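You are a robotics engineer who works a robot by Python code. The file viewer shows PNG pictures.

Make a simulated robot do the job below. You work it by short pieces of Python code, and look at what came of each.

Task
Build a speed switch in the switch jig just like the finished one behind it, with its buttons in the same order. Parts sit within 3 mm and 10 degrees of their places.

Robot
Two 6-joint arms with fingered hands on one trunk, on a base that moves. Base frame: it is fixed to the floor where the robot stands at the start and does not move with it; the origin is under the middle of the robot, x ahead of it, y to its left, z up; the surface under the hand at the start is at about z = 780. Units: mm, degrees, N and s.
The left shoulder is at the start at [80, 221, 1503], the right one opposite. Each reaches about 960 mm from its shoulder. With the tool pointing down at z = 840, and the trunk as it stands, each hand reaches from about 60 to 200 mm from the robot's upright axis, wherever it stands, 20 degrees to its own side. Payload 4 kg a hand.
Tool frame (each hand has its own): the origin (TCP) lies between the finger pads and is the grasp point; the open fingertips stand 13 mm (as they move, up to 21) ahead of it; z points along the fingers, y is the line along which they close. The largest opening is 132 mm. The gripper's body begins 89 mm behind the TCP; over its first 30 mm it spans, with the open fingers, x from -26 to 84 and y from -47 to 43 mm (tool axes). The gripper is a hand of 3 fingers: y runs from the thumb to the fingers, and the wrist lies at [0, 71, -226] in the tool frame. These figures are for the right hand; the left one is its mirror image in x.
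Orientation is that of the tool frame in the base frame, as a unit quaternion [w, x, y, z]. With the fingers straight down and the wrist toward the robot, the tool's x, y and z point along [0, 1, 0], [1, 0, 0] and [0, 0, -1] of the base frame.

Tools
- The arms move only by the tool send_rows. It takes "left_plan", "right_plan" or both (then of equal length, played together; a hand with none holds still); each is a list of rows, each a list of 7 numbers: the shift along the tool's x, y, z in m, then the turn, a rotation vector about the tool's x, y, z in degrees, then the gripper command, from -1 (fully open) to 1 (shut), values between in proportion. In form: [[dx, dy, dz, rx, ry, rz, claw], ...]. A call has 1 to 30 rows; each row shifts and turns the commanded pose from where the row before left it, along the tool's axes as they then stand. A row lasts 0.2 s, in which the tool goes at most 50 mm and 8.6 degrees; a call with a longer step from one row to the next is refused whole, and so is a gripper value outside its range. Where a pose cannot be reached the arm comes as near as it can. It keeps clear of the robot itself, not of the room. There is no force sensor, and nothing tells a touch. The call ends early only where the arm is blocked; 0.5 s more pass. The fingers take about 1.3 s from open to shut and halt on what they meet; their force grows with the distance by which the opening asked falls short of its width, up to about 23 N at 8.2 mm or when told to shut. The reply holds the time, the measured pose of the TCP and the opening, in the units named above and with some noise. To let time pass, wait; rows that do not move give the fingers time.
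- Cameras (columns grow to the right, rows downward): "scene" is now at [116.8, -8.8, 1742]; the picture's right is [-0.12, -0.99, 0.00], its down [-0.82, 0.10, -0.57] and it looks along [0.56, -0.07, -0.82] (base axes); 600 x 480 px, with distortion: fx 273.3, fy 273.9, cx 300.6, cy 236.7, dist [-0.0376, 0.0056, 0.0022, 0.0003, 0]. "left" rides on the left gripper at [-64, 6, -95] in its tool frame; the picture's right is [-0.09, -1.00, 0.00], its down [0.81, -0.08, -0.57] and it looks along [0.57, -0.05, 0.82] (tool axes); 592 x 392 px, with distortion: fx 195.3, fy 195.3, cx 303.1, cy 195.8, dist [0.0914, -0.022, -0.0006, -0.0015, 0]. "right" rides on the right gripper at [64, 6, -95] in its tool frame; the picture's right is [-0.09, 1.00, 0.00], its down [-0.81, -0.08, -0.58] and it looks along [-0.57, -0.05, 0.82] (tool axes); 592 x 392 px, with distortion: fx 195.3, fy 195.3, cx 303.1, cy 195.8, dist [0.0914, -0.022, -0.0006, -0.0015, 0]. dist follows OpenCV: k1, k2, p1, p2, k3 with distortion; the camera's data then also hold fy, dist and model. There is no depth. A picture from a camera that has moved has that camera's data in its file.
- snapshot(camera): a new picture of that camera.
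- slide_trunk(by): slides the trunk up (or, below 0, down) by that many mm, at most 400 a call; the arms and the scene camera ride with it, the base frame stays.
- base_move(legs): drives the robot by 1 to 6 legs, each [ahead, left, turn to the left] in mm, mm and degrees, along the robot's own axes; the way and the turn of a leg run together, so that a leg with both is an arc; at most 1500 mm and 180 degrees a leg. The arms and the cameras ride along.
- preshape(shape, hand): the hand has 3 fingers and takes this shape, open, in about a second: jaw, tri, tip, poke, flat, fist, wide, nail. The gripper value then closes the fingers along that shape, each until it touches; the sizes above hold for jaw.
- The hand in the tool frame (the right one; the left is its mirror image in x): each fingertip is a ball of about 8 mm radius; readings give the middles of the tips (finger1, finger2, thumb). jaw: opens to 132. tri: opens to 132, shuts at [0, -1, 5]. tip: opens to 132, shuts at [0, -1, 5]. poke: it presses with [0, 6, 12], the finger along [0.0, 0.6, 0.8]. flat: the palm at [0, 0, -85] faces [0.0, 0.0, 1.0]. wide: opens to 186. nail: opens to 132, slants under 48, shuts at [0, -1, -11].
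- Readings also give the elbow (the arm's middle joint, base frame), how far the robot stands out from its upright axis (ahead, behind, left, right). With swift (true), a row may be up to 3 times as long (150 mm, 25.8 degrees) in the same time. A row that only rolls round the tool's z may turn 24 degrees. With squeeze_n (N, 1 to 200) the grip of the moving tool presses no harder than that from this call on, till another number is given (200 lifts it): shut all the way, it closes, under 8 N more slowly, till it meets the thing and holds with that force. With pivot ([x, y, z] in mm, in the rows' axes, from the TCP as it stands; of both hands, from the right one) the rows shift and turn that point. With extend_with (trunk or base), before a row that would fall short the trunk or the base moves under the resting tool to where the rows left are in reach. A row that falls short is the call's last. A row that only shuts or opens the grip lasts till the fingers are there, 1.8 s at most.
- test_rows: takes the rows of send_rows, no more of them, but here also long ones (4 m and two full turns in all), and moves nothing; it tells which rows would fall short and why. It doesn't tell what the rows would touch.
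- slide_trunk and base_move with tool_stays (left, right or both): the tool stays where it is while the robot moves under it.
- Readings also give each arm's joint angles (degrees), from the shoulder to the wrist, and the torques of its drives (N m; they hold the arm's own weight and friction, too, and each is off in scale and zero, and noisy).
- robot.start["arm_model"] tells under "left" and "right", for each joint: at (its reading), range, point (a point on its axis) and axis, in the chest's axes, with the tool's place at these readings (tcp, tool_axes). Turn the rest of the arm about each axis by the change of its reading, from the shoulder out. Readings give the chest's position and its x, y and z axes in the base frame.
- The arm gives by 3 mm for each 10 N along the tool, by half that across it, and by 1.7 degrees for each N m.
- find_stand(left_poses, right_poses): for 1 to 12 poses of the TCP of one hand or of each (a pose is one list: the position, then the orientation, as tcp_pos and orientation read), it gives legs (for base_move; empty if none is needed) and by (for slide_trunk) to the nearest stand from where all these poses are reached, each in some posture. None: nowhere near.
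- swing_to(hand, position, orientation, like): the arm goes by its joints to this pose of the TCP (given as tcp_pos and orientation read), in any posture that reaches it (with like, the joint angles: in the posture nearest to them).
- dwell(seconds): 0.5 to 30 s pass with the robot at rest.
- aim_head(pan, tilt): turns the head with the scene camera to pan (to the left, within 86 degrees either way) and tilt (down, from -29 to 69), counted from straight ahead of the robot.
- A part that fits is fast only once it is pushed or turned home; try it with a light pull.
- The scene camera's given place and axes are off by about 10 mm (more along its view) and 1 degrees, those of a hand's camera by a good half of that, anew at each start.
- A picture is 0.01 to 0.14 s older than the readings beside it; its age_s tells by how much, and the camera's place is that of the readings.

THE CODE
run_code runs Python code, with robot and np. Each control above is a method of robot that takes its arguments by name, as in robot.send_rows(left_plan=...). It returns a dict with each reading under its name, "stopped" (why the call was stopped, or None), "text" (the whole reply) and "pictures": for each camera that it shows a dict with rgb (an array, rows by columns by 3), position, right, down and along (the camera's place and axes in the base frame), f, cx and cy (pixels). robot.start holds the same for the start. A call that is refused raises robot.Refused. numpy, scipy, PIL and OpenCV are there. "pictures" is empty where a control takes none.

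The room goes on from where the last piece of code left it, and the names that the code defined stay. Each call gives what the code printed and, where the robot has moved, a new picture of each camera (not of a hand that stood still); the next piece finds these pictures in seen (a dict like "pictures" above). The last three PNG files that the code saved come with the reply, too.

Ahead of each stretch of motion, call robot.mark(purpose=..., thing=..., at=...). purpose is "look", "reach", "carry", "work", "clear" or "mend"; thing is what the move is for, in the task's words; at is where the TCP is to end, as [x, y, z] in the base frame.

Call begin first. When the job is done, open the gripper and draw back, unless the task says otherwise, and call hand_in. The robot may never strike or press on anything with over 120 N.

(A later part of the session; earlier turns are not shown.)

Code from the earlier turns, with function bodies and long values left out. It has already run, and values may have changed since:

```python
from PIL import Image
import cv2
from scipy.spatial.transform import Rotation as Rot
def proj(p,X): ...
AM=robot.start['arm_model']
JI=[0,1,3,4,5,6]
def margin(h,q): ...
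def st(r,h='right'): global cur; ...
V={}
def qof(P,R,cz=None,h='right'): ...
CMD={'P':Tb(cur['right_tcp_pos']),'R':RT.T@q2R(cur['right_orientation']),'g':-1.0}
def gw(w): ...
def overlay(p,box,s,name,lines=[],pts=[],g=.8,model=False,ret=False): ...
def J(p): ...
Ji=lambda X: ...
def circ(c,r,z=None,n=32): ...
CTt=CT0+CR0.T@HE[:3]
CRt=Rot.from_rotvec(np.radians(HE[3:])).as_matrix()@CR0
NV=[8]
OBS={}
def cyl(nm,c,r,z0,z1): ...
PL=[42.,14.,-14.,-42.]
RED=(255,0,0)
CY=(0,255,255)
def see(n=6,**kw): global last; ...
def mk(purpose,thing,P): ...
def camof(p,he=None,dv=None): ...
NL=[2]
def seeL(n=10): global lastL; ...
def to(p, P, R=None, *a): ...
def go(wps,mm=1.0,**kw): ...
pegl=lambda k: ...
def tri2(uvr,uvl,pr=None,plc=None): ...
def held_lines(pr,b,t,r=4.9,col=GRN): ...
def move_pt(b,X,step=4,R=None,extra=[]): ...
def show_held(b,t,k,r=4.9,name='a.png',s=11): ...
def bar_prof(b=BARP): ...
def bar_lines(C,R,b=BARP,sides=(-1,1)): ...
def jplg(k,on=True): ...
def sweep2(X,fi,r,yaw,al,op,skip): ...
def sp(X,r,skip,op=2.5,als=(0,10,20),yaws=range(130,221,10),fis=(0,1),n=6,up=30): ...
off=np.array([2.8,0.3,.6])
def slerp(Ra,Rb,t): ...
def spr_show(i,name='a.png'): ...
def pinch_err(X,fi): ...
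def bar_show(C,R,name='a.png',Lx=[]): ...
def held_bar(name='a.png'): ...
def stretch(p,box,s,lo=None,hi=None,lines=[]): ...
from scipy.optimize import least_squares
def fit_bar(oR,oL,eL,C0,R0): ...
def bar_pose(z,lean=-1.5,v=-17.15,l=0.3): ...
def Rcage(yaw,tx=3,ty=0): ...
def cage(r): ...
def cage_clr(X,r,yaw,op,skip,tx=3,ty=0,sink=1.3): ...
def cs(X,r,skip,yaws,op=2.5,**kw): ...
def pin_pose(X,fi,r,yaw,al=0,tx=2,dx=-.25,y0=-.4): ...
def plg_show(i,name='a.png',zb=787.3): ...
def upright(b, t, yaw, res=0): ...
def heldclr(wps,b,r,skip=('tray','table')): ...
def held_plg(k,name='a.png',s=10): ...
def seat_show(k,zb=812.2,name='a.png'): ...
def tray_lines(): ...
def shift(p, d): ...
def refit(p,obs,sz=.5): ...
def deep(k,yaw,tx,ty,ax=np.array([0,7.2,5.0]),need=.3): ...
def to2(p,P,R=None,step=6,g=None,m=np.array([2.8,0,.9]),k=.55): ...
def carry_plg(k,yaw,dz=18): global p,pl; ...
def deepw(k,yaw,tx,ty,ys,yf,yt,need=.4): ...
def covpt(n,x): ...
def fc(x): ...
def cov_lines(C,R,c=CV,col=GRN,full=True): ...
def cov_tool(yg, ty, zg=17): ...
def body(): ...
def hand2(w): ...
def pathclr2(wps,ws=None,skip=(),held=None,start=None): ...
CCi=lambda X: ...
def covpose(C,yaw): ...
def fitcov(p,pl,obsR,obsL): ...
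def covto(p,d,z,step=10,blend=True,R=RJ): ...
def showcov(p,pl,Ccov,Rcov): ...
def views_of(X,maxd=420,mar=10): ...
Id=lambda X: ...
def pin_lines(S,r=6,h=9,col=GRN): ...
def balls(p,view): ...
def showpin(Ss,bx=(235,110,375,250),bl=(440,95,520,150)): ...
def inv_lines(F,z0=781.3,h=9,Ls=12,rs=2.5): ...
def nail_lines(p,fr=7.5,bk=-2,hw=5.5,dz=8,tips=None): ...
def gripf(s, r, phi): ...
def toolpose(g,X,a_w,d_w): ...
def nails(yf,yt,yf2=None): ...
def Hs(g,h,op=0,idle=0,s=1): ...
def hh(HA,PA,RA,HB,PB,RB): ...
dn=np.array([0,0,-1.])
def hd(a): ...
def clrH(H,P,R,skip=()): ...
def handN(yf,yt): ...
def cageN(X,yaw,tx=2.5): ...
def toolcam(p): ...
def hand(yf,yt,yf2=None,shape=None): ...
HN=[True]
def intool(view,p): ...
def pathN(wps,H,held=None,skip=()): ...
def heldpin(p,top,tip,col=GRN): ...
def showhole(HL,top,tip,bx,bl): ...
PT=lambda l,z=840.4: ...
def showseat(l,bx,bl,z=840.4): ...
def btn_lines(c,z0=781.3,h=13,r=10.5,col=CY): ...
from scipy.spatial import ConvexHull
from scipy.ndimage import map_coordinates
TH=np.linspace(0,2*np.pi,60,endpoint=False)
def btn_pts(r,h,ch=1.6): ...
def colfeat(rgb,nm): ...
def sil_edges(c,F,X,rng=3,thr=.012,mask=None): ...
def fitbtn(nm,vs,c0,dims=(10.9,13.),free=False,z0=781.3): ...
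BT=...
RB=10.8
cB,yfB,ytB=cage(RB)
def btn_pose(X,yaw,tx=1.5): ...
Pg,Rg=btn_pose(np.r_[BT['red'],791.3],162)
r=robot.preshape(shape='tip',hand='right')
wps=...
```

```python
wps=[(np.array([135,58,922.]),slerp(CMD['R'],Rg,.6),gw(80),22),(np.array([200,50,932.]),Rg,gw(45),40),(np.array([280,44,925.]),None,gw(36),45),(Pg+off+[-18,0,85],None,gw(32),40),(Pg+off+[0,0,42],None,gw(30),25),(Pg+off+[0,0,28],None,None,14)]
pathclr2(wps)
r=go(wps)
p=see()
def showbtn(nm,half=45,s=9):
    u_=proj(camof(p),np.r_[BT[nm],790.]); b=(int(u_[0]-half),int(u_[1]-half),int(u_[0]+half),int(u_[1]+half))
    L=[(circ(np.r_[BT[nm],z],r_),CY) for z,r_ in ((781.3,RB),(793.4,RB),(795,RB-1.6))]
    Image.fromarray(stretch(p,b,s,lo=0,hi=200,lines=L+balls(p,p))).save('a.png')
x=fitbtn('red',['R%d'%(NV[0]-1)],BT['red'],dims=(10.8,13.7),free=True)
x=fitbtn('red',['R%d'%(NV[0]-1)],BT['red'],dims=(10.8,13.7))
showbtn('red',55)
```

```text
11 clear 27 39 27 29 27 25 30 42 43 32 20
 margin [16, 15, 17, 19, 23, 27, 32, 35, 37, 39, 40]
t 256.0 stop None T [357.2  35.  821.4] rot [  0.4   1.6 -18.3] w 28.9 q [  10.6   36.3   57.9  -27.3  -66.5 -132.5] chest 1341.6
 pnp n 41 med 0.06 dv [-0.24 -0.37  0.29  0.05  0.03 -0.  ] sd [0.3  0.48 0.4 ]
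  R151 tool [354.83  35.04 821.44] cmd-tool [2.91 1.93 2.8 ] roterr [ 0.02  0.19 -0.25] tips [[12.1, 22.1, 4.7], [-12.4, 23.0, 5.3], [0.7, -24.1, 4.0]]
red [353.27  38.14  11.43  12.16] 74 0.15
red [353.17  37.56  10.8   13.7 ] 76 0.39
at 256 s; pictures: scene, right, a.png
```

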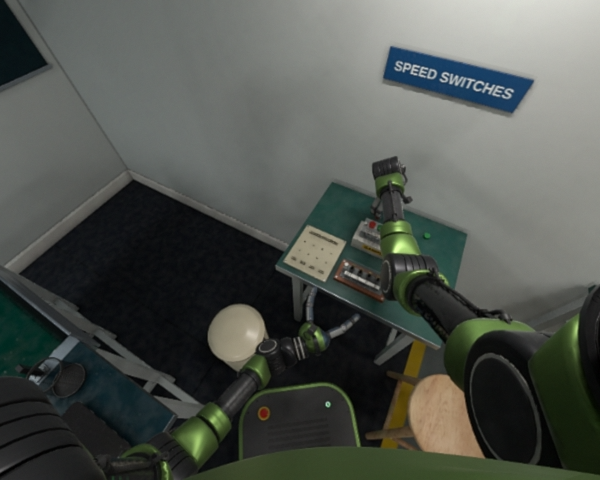

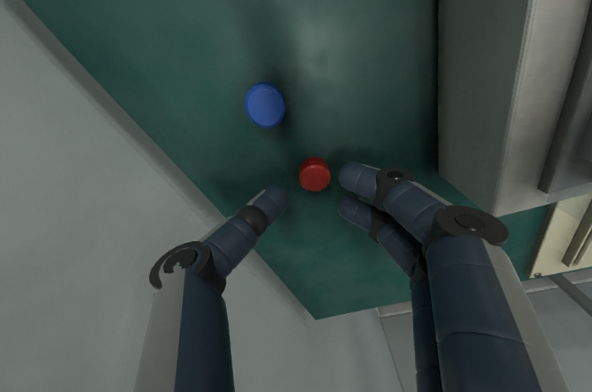

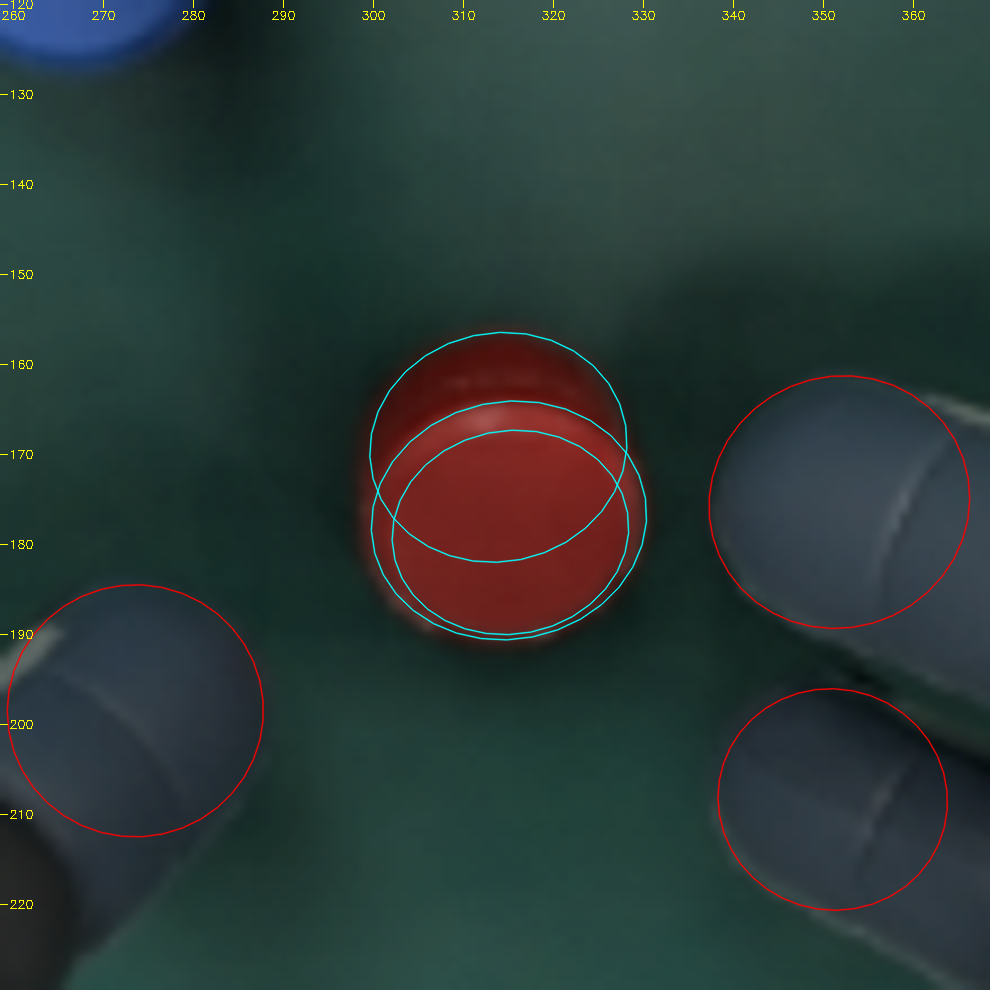

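```python
RB=11; cB,yfB,ytB=cage(RB)
BT['red']=np.array([353.2,37.7])
Pg,Rg=btn_pose(np.r_[BT['red'],791.4],162)
r=go([to(p,Pg+[0,0,8],Rg,10),to(p,Pg,Rg,4)])
p=see()
x=fitbtn('red',['R%d'%(NV[0]-1)],BT['red'],dims=(11,13.7))
print('button in tool',p['R'].T@(np.r_[x[:2],791.4]-p['P']),cB)
showbtn('red',55)
```

```text
t 257.2 stop None T [357.9  37.3 797.4] rot [  0.1   1.6 -17.7] w 28.9 q [  10.5   37.2   52.5  -28.1  -62.4 -130.6] chest 1341.6
 pnp n 32 med 0.14 dv [-0.88 -0.64  0.29  0.05  0.05  0.04] sd [0.45 0.6  0.38]
  R152 tool [356.01  37.61 798.51] cmd-tool [2.32 1.3  0.03] roterr [0.04 0.42 0.08] tips [[12.1, 22.1, 4.7], [-12.4, 23.0, 5.3], [0.7, -24.1, 4.0]]
red [353.46  37.63  11.    13.7 ] 80 0.18
button in tool [0.74 2.22 7.18] [0.   2.21 4.4 ]
at 257 s; pictures: scene, right, a.png
```

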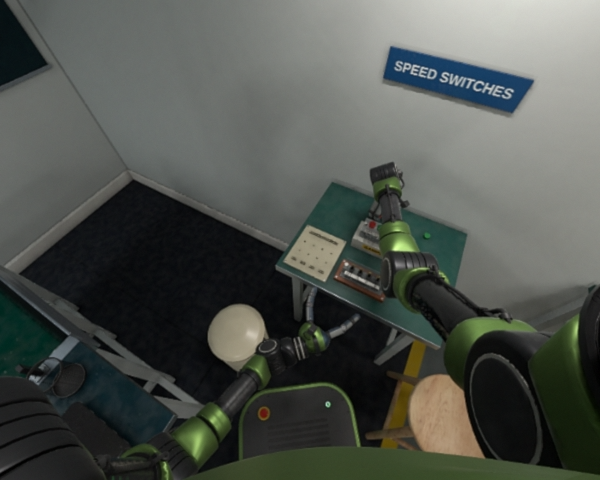

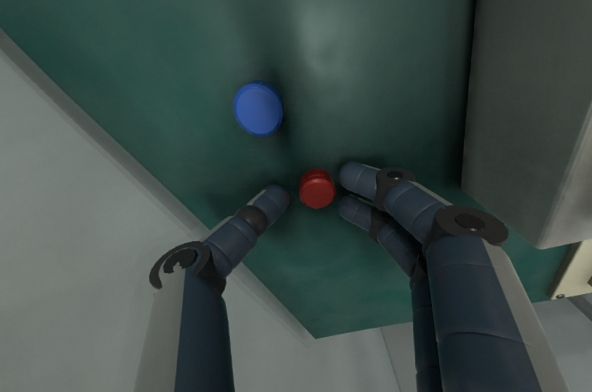

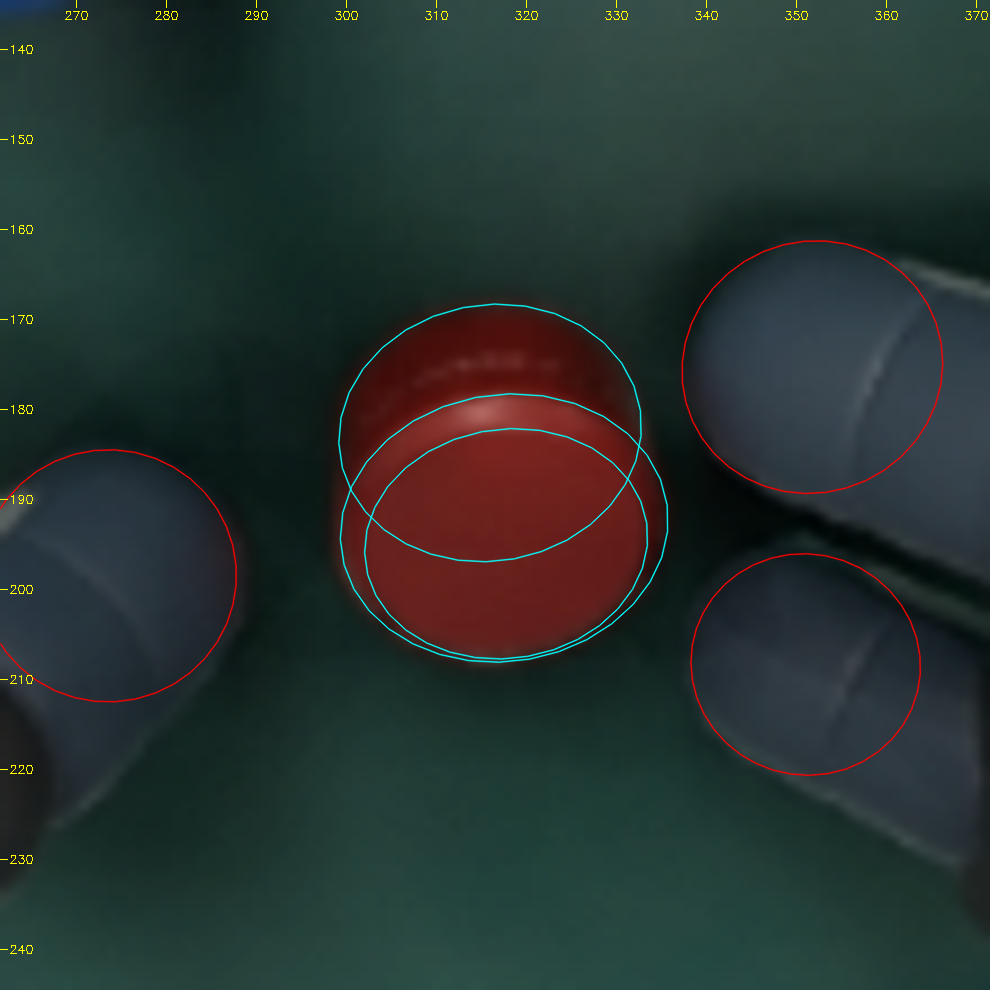

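```python
BT['red']=x[:2]
Pg,Rg=btn_pose(np.r_[BT['red'],791.3],162)
r=go([to(p,Pg,None,3),(None,None,gw(20),30),(None,None,gw(11),30)],squeeze_n=5)
p=see()
def fitheld(nm,p,x0,tilt=True,sz=1.,rngs=(4,2)):
    # pose of the held button in the tool frame: centre of its bottom and two tilts
    c=toolcam(p); F=colfeat(p['rgb'],nm); B0=btn_pts(RB,13.7)*[1,-1,-1]
    m=np.zeros((392,592),np.uint8)
    for s in hand(p['tips'][0][1],p['tips'][2][1],p['tips'][1][1]):
        d=(s[:3]-CTt)@CRt[2]
        if d>15 and s[2]>-15 and s[0]>-5: u=proj(c,s[:3]); cv2.circle(m,(int(u[0]),int(u[1])),int(195*(s[3]+1.2)/d),1,-1)
    pts=lambda y:B0@Rot.from_rotvec(np.radians([y[3],y[4],0])).as_matrix().T+y[:3]
    x=np.array(x0,float)
    for rg in rngs:
        E=sil_edges(c,F,pts(x),rg,.006,m)
        def f(y):
            uv=proj(c,pts(y)); return np.r_[[((uv[i]+(uv[j]-uv[i])*t-mm)@n)/.5 for i,j,t,n,mm in E],(y[2]-x0[2])/sz*3,(y[3:]-x0[3:])/(1.5 if tilt else .01)]
        s=least_squares(f,x,loss='soft_l1',f_scale=.6); x=s.x
    print(' held',x.round(2),len(E),np.median(abs(s.fun)*.5).round(2)); return x
def hb_lines(p,x,col=CY):
    R=Rot.from_rotvec(np.radians([x[3],x[4],0])).as_matrix()
    return [(p['P']+(circ((0,0,-z),r_)@R.T+x[:3])@p['R'].T,col) for z,r_ in ((0,RB),(12.1,RB),(13.7,RB-1.6))]
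b0=p['R'].T@(np.r_[BT['red'],781.3]-p['P']); print(b0)
xb=fitheld('red',p,np.r_[b0,1.5,0])
Image.fromarray(stretch(p,(265,145,375,245),9,lo=0,hi=160,lines=hb_lines(p,xb)+balls(p,p))).save('a.png')
```

```text
t 259.1 stop None T [357.3  38.7 794.4] rot [  0.3   1.6 -17.7] w 16.3 q [  10.5   37.1   52.2  -28.2  -62.  -130.3] chest 1341.6
 pnp n 30 med 0.13 dv [-0.15 -0.17  0.24  0.05  0.02  0.01] sd [0.45 0.55 0.34]
  R153 tool [355.16  36.9  794.96] cmd-tool [2.84 1.31 0.71] roterr [0.05 0.47 0.01] tips [[12.3, 15.2, 5.6], [-11.5, 14.9, 5.6], [0.0, -16.4, 3.6]]
[-0.19  1.41 13.71]
 held [-0.03  1.39 14.09  2.09 -0.19] 53 0.17
at 259 s; pictures: scene, right, a.png
```

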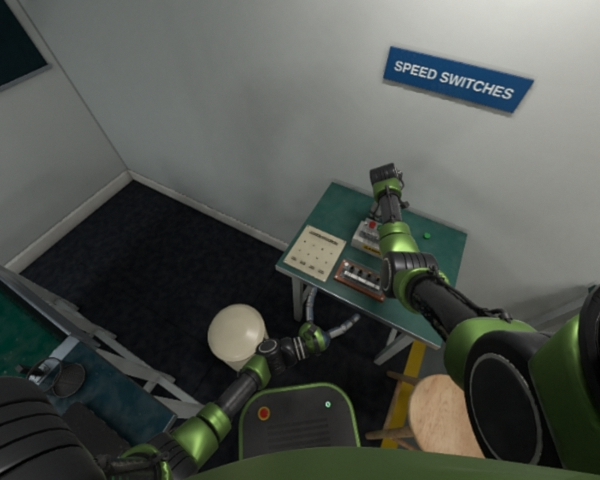

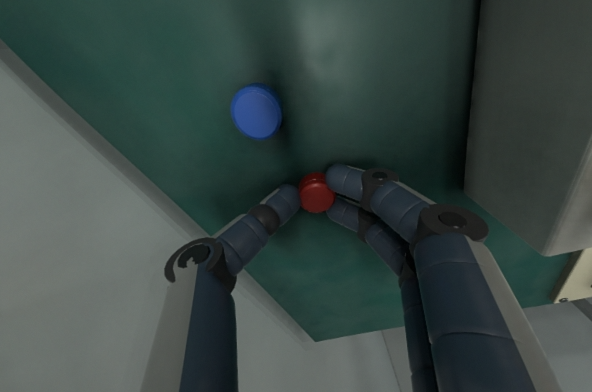

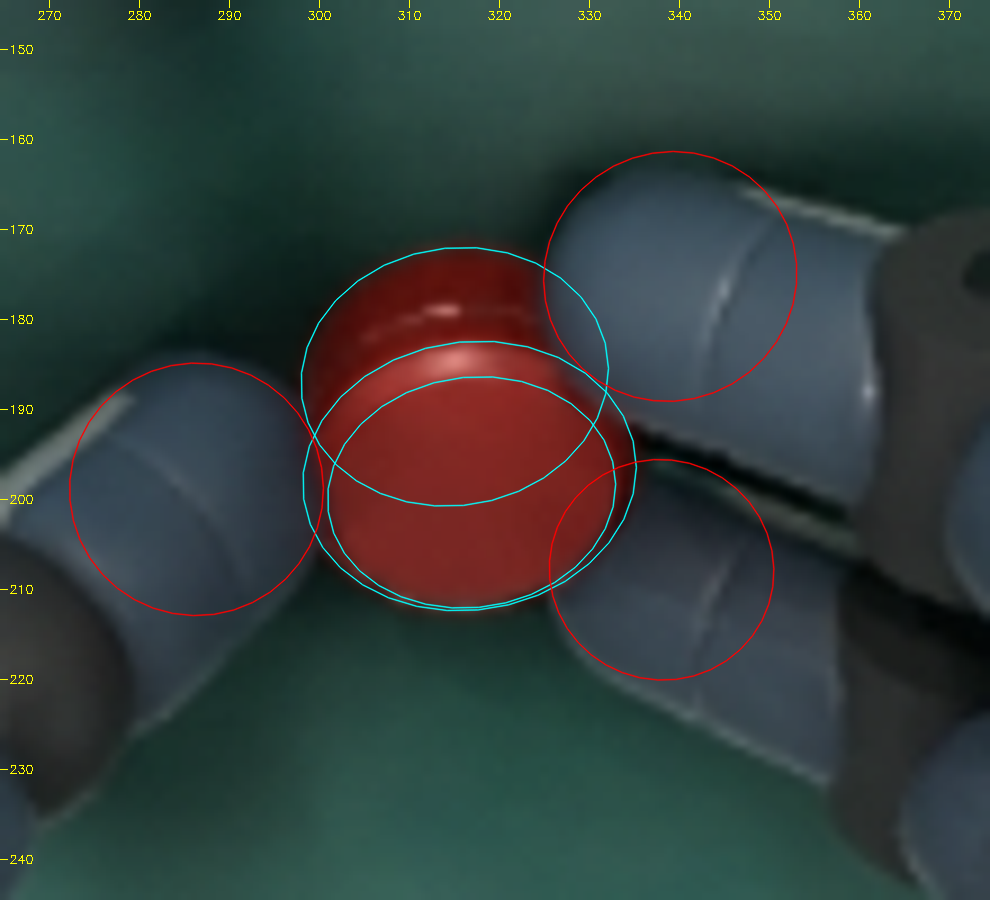

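```python
OBS.pop('bred')
ST=lambda i:J((-.35,PL[i],844.7))
mk('carry','red button',ST(0)+[0,0,8])
r=go([(CMD['P']+[0,0,8],None,None,4),(CMD['P']+[-2,0,28],None,None,10)])
p=see()
xb=fitheld('red',p,xb)
Image.fromarray(stretch(p,(265,145,375,245),9,lo=0,hi=160,lines=hb_lines(p,xb))).save('a.png')
def bt(x):
    R=Rot.from_rotvec(np.radians([x[3],x[4],0])).as_matrix(); return x[:3],x[:3]+R@[0,0,-13.7]
b_,t_=bt(xb); Rp=upright(b_,t_,172); Pp=ST(0)+[0,0,7]-Rp@b_
heldB=np.r_[btn_pts(RB,13.7)[::4]*[1,-1,-1]+b_]
wps=[(CMD['P']+[-14,2,62],None,None,32),(np.array([285,42,926.]),slerp(CMD['R'],Rp,.3),None,36),(np.array([175,42,928.]),slerp(CMD['R'],Rp,.7),None,40),(Pp+off+[18,0,28],Rp,None,32),(Pp+off+[2,0,7],None,None,16),(Pp+off,None,None,8)]
pathclr2(wps,ws=16,held=heldB)
```

```text
t 260.7 stop None T [354.9  36.5 824.6] rot [  0.3   1.6 -17.7] w 16.0 q [  10.5   36.1   58.7  -27.   -66.8 -133.2] chest 1341.6
 pnp n 42 med 0.06 dv [-0.45 -0.76 -0.23  0.01  0.02 -0.01] sd [0.3  0.49 0.41]
  R154 tool [353.02  36.64 823.39] cmd-tool [2.98 1.58 0.29] roterr [0.05 0.46 0.01] tips [[12.3, 15.2, 5.6], [-11.5, 14.9, 5.6], [0.0, -16.4, 3.6]]
 held [-0.21  1.95 15.01 -0.04  0.11] 52 0.1
13 clear 44 50 40 33 24 25 35 47 54 38 28 20 15
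 margin [37, 35, 32, 28, 25, 23, 21, 21, 21, 22, 23, 24, 25]
 held 57 70 48 38 22 23 42 54 54 36 25 16 10:jps0
at 261 s; pictures: scene, right, a.png
```

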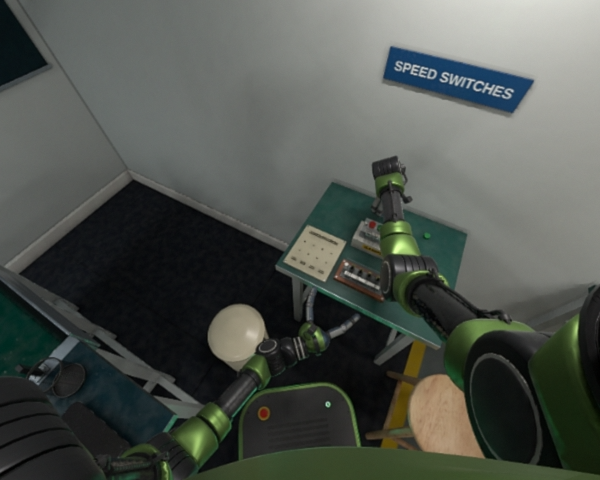

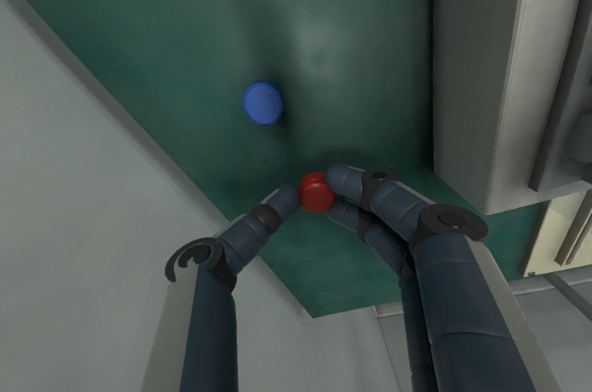

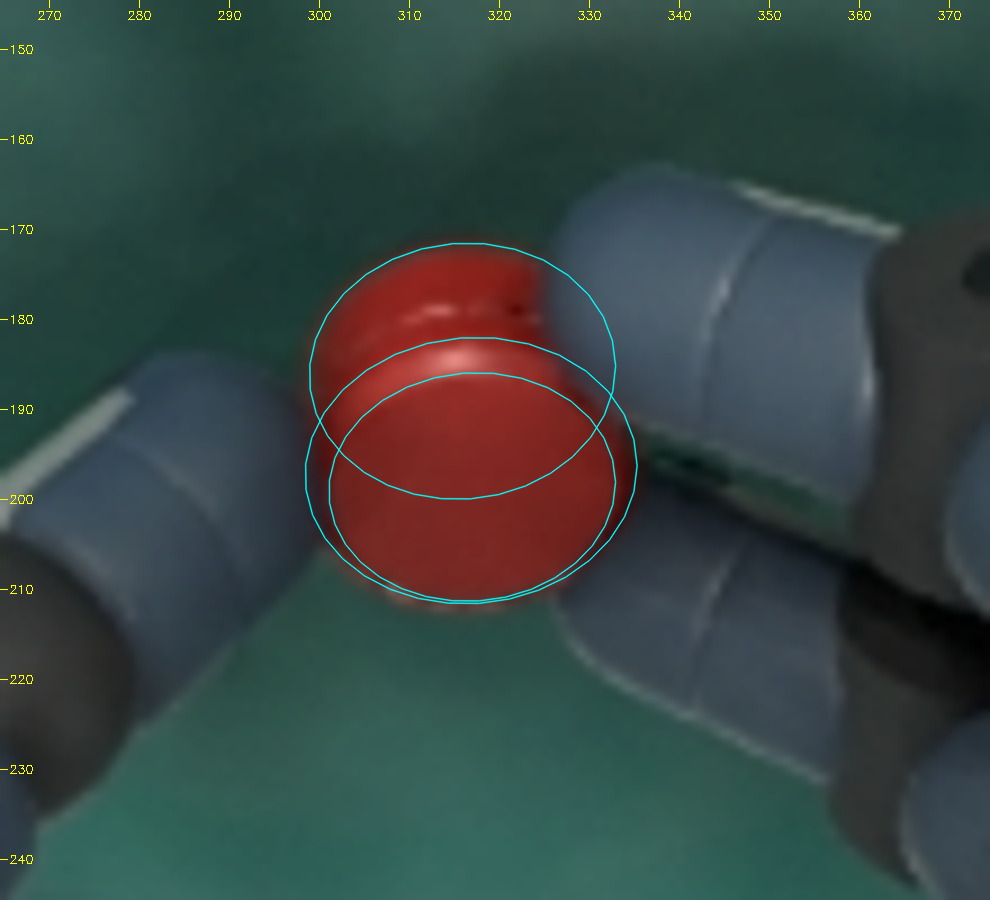

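```python
r=go(wps)
p=see(); pl=seeL()
xb=fitheld('red',p,xb,sz=.3)
def showB(i,x,bl=None):
    L=hb_lines(p,x)+[(circ(ST(i),2.6),RED),(circ(ST(i)-[0,0,1],3.6),RED)]
    u_=proj(camof(pl),ST(i)); bl=(int(u_[0]-25),int(u_[1]-35),int(u_[0]+25),int(u_[1]+25))
    Image.fromarray(stretch(p,(270,140,370,230),8,lo=0,hi=160,lines=L)).save('a.png')
    Image.fromarray(np.concatenate([stretch(pl,bl,14,lines=L),stretch(pl,bl,14)],1)).save('b.png')
    b_,t_=bt(x); print('bottom',Ji(p['P']+p['R']@b_)-[-.35,PL[i],0],'axis',(p['R']@(t_-b_))/13.7)
showB(0,xb)
```

```text
t 264.0 stop None T [ 81.9  38.9 866.3] rot [ 0.2  0.1 -8.3] w 15.9 q [  -7.6   -0.6  118.5  -29.7  -89.9 -136.6] chest 1341.6
 pnp n 144 med 0.06 dv [-0.49  0.06 -0.42 -0.05  0.01  0.04] sd [0.18 0.47 0.12]
  R155 tool [ 79.7   39.06 867.61] cmd-tool [ 1.64  0.77 -0.3 ] roterr [ 0.14  0.22 -0.14] tips [[12.6, 16.2, 5.8], [-11.5, 14.9, 5.6], [-0.7, -15.4, 3.4]]
 pnpL n 208 med 0.15 dv [ 1.78 -4.79 -4.09 -0.11 -0.04  0.33] sd [0.23 0.16 0.15 0.02 0.03 0.04]
 held [ 0.09  2.74 15.04 -2.4  -0.32] 52 0.18
bottom [  0.28  -0.6  852.58] axis [ 0.04 -0.02  1.  ]
at 264 s; pictures: scene, right, a.png, b.png
```

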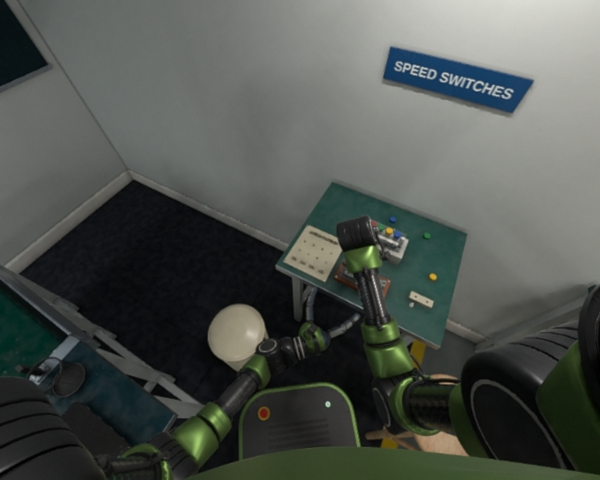

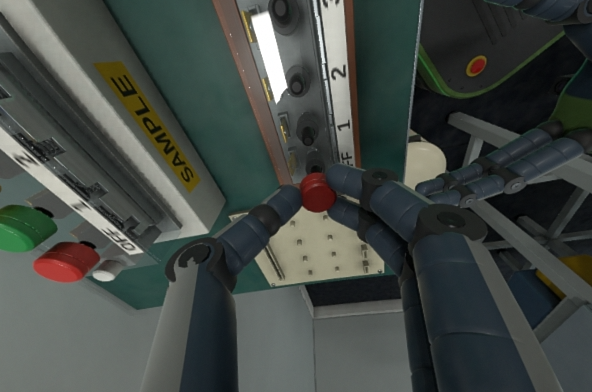

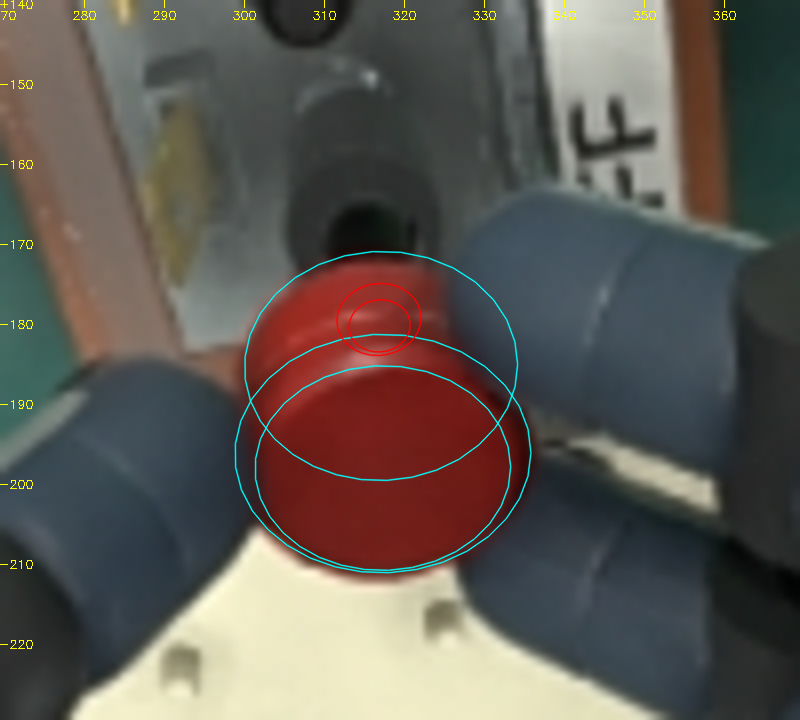

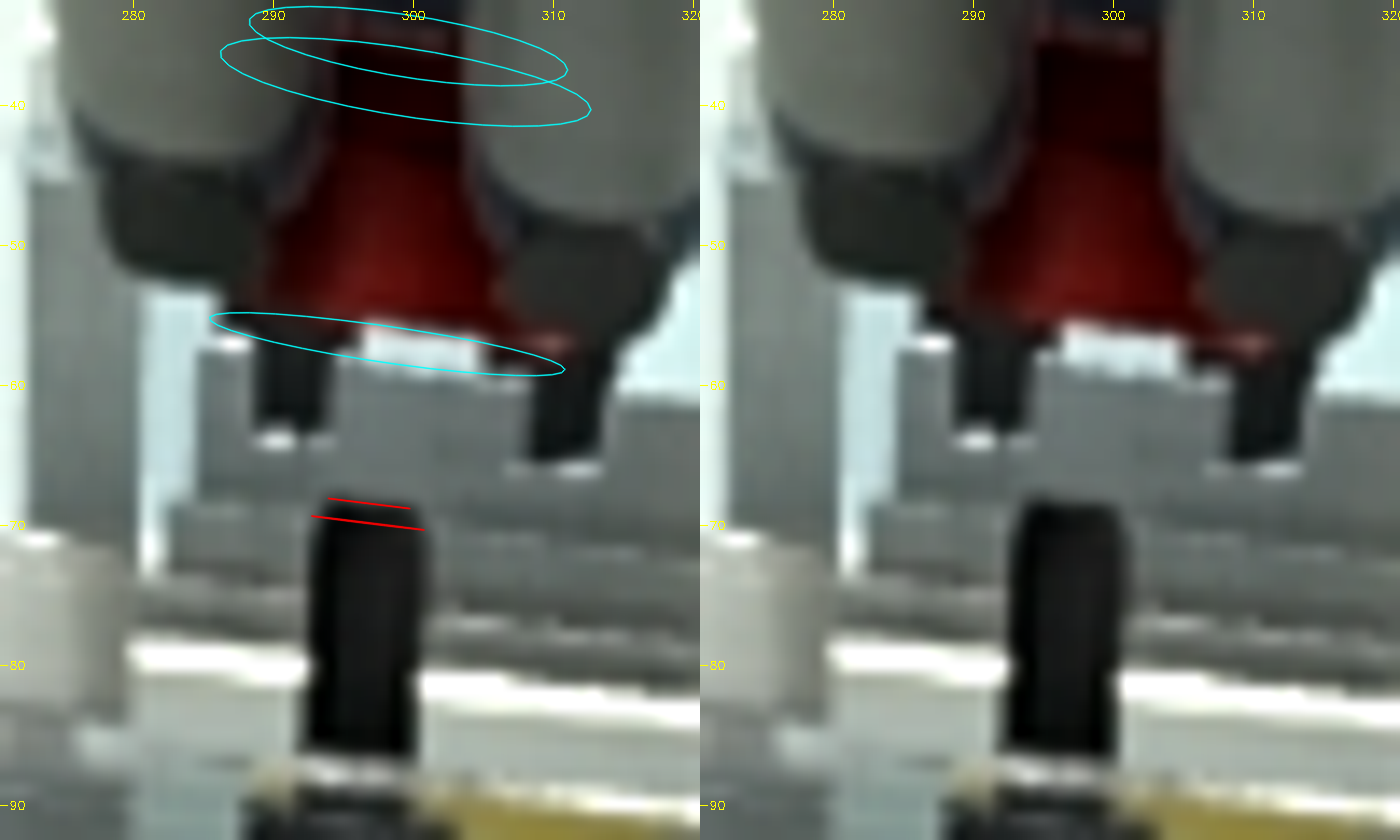

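```python
def colfeat(rgb,nm):
    a=rgb.astype(float); R_,G_,B_=a[...,0],a[...,1],a[...,2]
    return {'red':(R_-1.3*G_),'blue':(B_-(G_+R_)/2),'yellow':(R_+.3*G_-1.3*B_),'green':(G_-.6*B_-.4*R_)}[nm]/150
for v in ('R153','R154','R155'): x_=fitheld('red',V[v],np.r_[0,1.7,14,1,0],sz=1)
F=colfeat(pl['rgb'],'red'); q=dict(pl); q['rgb']=np.repeat(np.clip((F+.15)*600,0,255)[...,None],3,2).astype(np.uint8)
a=overlay(q,(275,25,325,75),14,None,hb_lines(p,x_),g=1,ret=True)
F=colfeat(p['rgb'],'red'); q=dict(p); q['rgb']=np.repeat(np.clip((F+.2)*300,0,255)[...,None],3,2).astype(np.uint8)
b=overlay(q,(292,167,342,217),14,None,hb_lines(p,x_),g=1,ret=True)
Image.fromarray(np.concatenate([a,b],1)).save('a.png')
print(np.array(V['L%d'%(NL[0]-2)]['rgb']).shape)
Image.fromarray(np.concatenate([stretch(V['L%d'%(NL[0]-8)],(275,25,325,75),14,lo=0,hi=130),stretch(pl,(275,25,325,75),14,lo=0,hi=130)],1)).save('b.png')
```

```text
held [-0.92  1.64 15.63  1.28 -0.32] 53 0.14
 held [-1.11  1.89 16.12  0.26  0.26] 53 0.11
 held [-0.95  2.13 15.79  1.1  -0.84] 53 0.14
(392, 592, 3)
at 264 s; pictures: a.png, b.png
```

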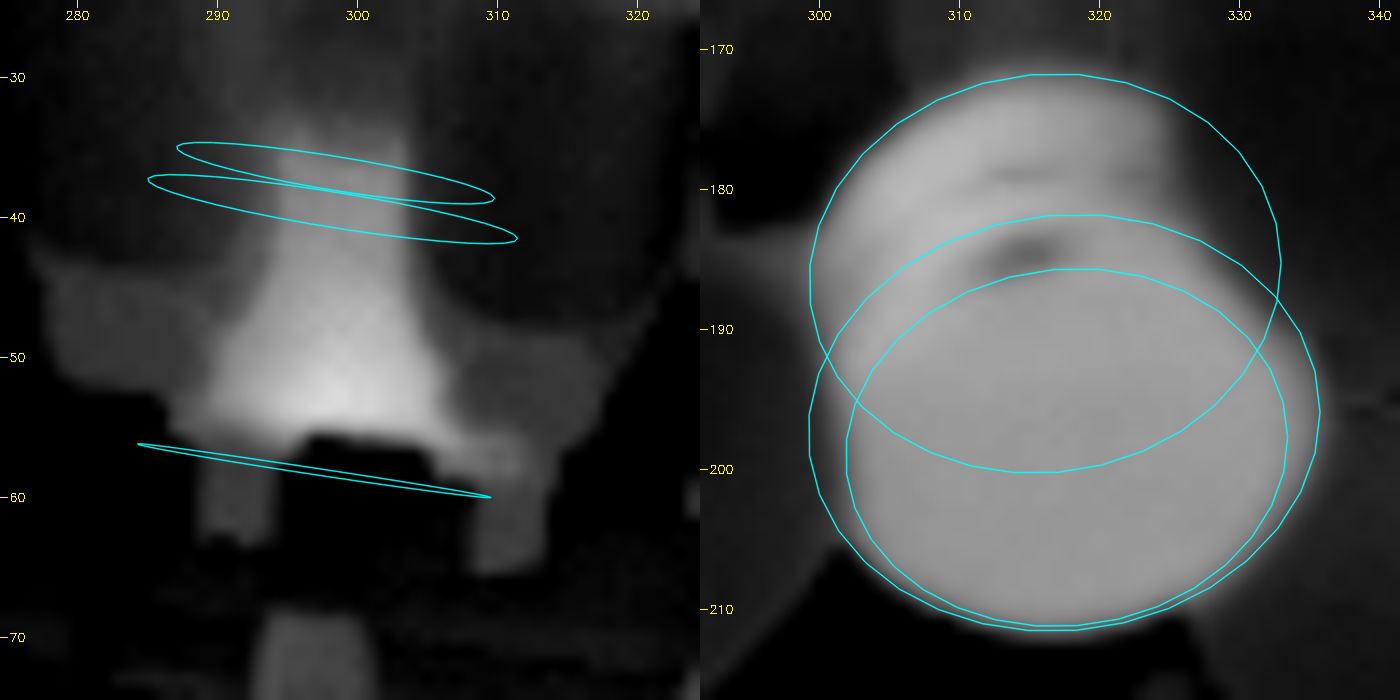

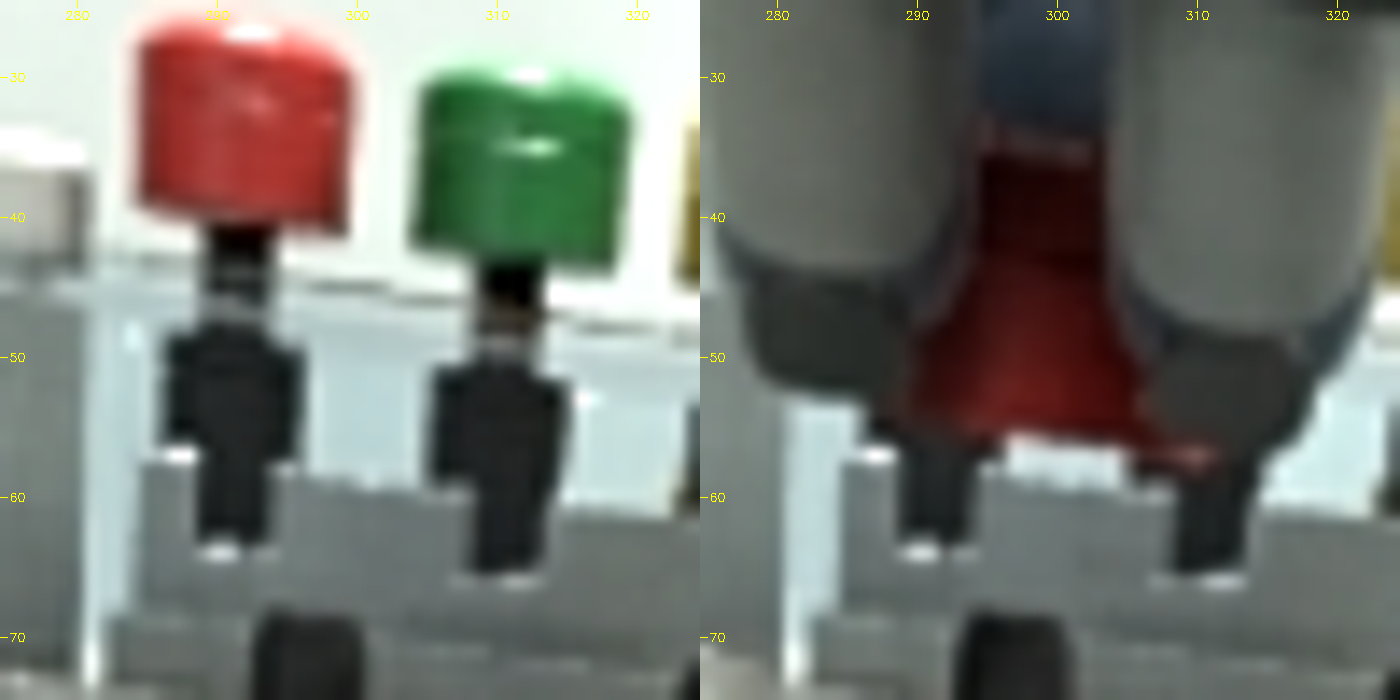

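```python
RB=10.8
for v in ('R153','R154','R155'): x_=fitheld('red',V[v],np.r_[0,1.7,13.8,1.5,0],sz=.01)
xb=x_; b_,t_=bt(xb)
print('bottom',Ji(p['P']+p['R']@b_)-[-.35,PL[0],0])
Rp=upright(b_,t_,172)
r=go([to(p,ST(0)+[0,0,1.]-Rp@b_,Rp,3)])
p=see(); pl=seeL()
x_=fitheld('red',p,xb,sz=.01)
showB(0,x_)
```

```text
held [ 0.36  1.61 13.8   1.52 -0.68] 53 0.22
 held [ 0.54  1.91 13.8  -0.17 -0.02] 51 0.22
 held [-0.16  2.01 13.8   1.61 -6.99] 50 0.15
bottom [  1.05  -0.46 853.82]
t 265.5 stop None T [ 81.6  41.1 858.3] rot [-7.2  1.9 -8.1] w 15.8 q [ -10.1    2.8  112.9  -34.   -94.  -138.5] chest 1341.6
 pnp n 157 med 0.08 dv [-0.06  0.21 -0.08 -0.04  0.02  0.17] sd [0.18 0.3  0.1 ]
  R156 tool [ 78.97  41.68 858.63] cmd-tool [1.91 0.29 0.43] roterr [-0.06  0.03 -0.21] tips [[12.6, 15.5, 5.0], [-11.5, 14.9, 5.6], [-0.7, -15.4, 3.4]]
 pnpL n 203 med 0.18 dv [ 1.77 -4.72 -4.09 -0.11 -0.03  0.32] sd [0.23 0.17 0.15 0.02 0.03 0.04]
 held [-0.45  1.72 13.8   2.3  -9.79] 48 0.14
bottom [  0.1    0.68 844.92] axis [-0.02 -0.04  1.  ]
at 266 s; pictures: scene, right, a.png, b.png
```

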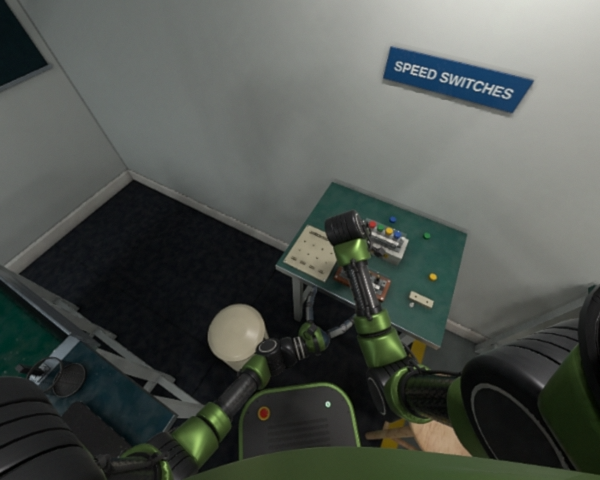

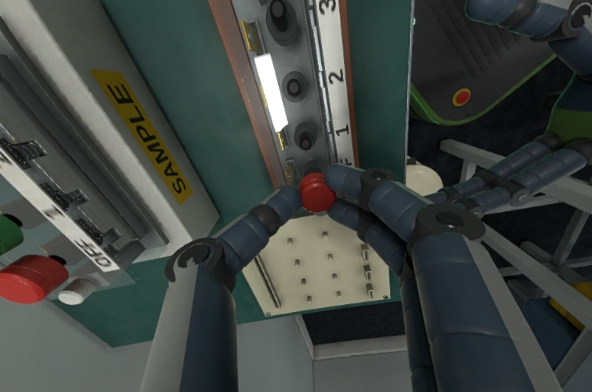

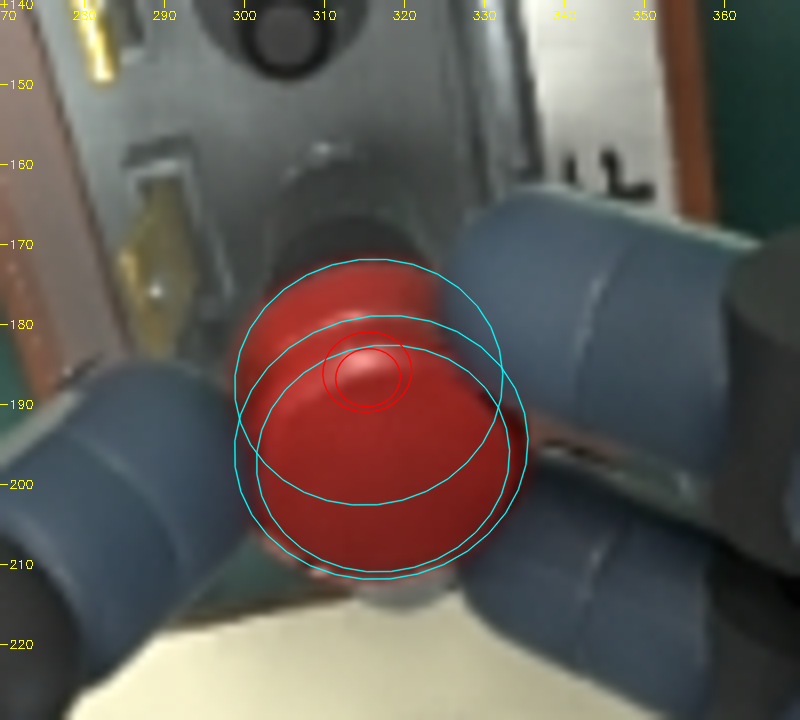

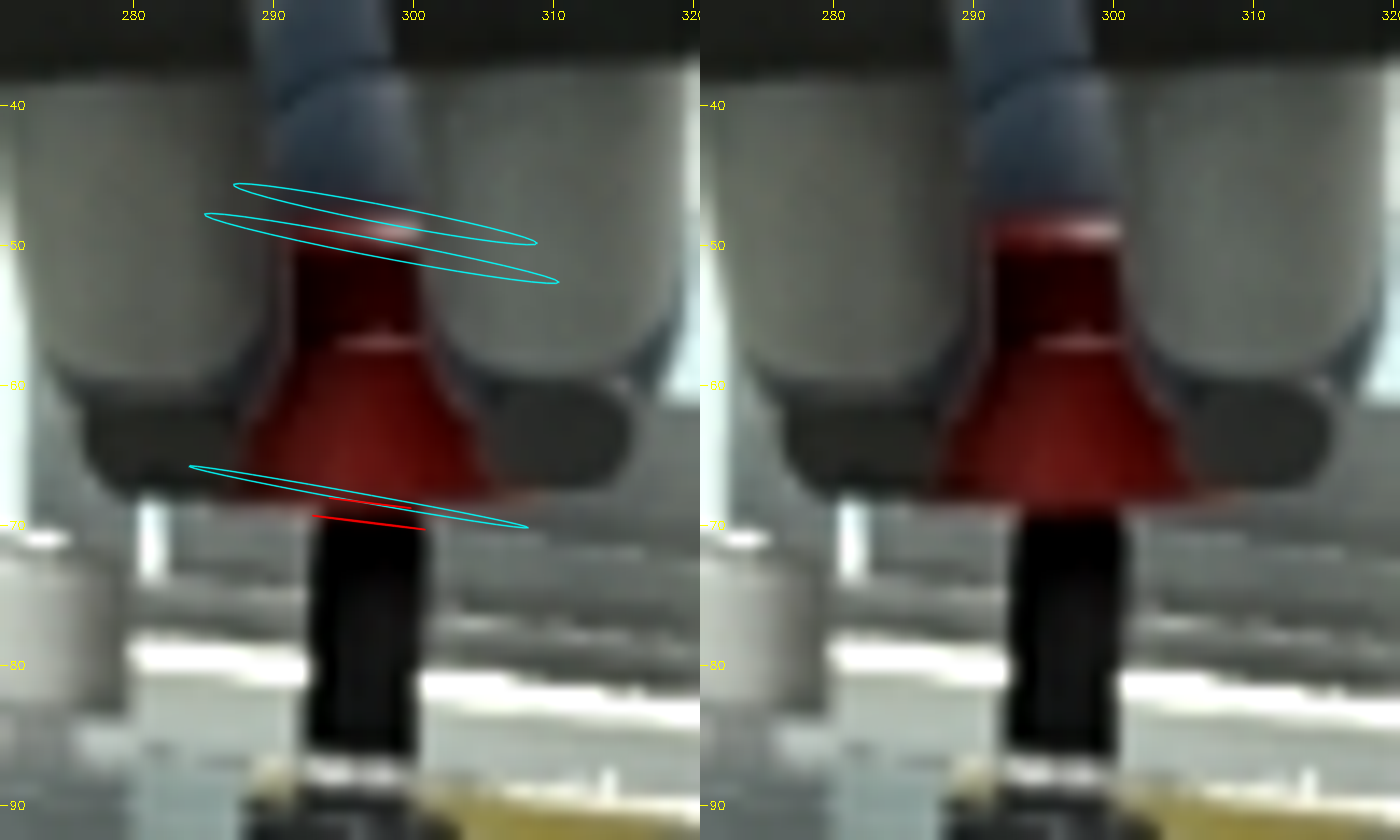

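```python
xb=np.array([.2,1.95,13.8,1.2,0]); b_,t_=bt(xb)
Rp=upright(b_,t_,172)
mk('mend','red button',ST(0)-Rp@b_)
r=go([to(p,ST(0)+[0,0,.8]-Rp@b_,Rp,3,4)])
p=see(); pl=seeL()
showB(0,xb)
```

```text
t 266.4 stop None T [ 80.3  40.2 859.1] rot [-0.2  1.1 -7.9] w 15.8 q [  -7.5   -0.5  117.   -29.2  -89.6 -136.5] chest 1341.7
 pnp n 145 med 0.06 dv [-0.5   0.15  1.46  0.01 -0.    0.01] sd [0.17 0.49 0.11]
  R157 tool [ 78.29  40.56 858.89] cmd-tool [ 2.51 -0.35  0.79] roterr [-0.41  0.02 -0.09] tips [[12.6, 15.5, 5.0], [-11.5, 14.9, 5.6], [-0.7, -15.4, 3.4]]
 pnpL n 203 med 0.14 dv [ 1.7  -4.93 -4.   -0.09 -0.05  0.3 ] sd [0.23 0.17 0.15 0.02 0.03 0.04]
bottom [ -0.61   0.55 845.14] axis [-0.    0.01  1.  ]
at 266 s; pictures: scene, right, a.png, b.png
```

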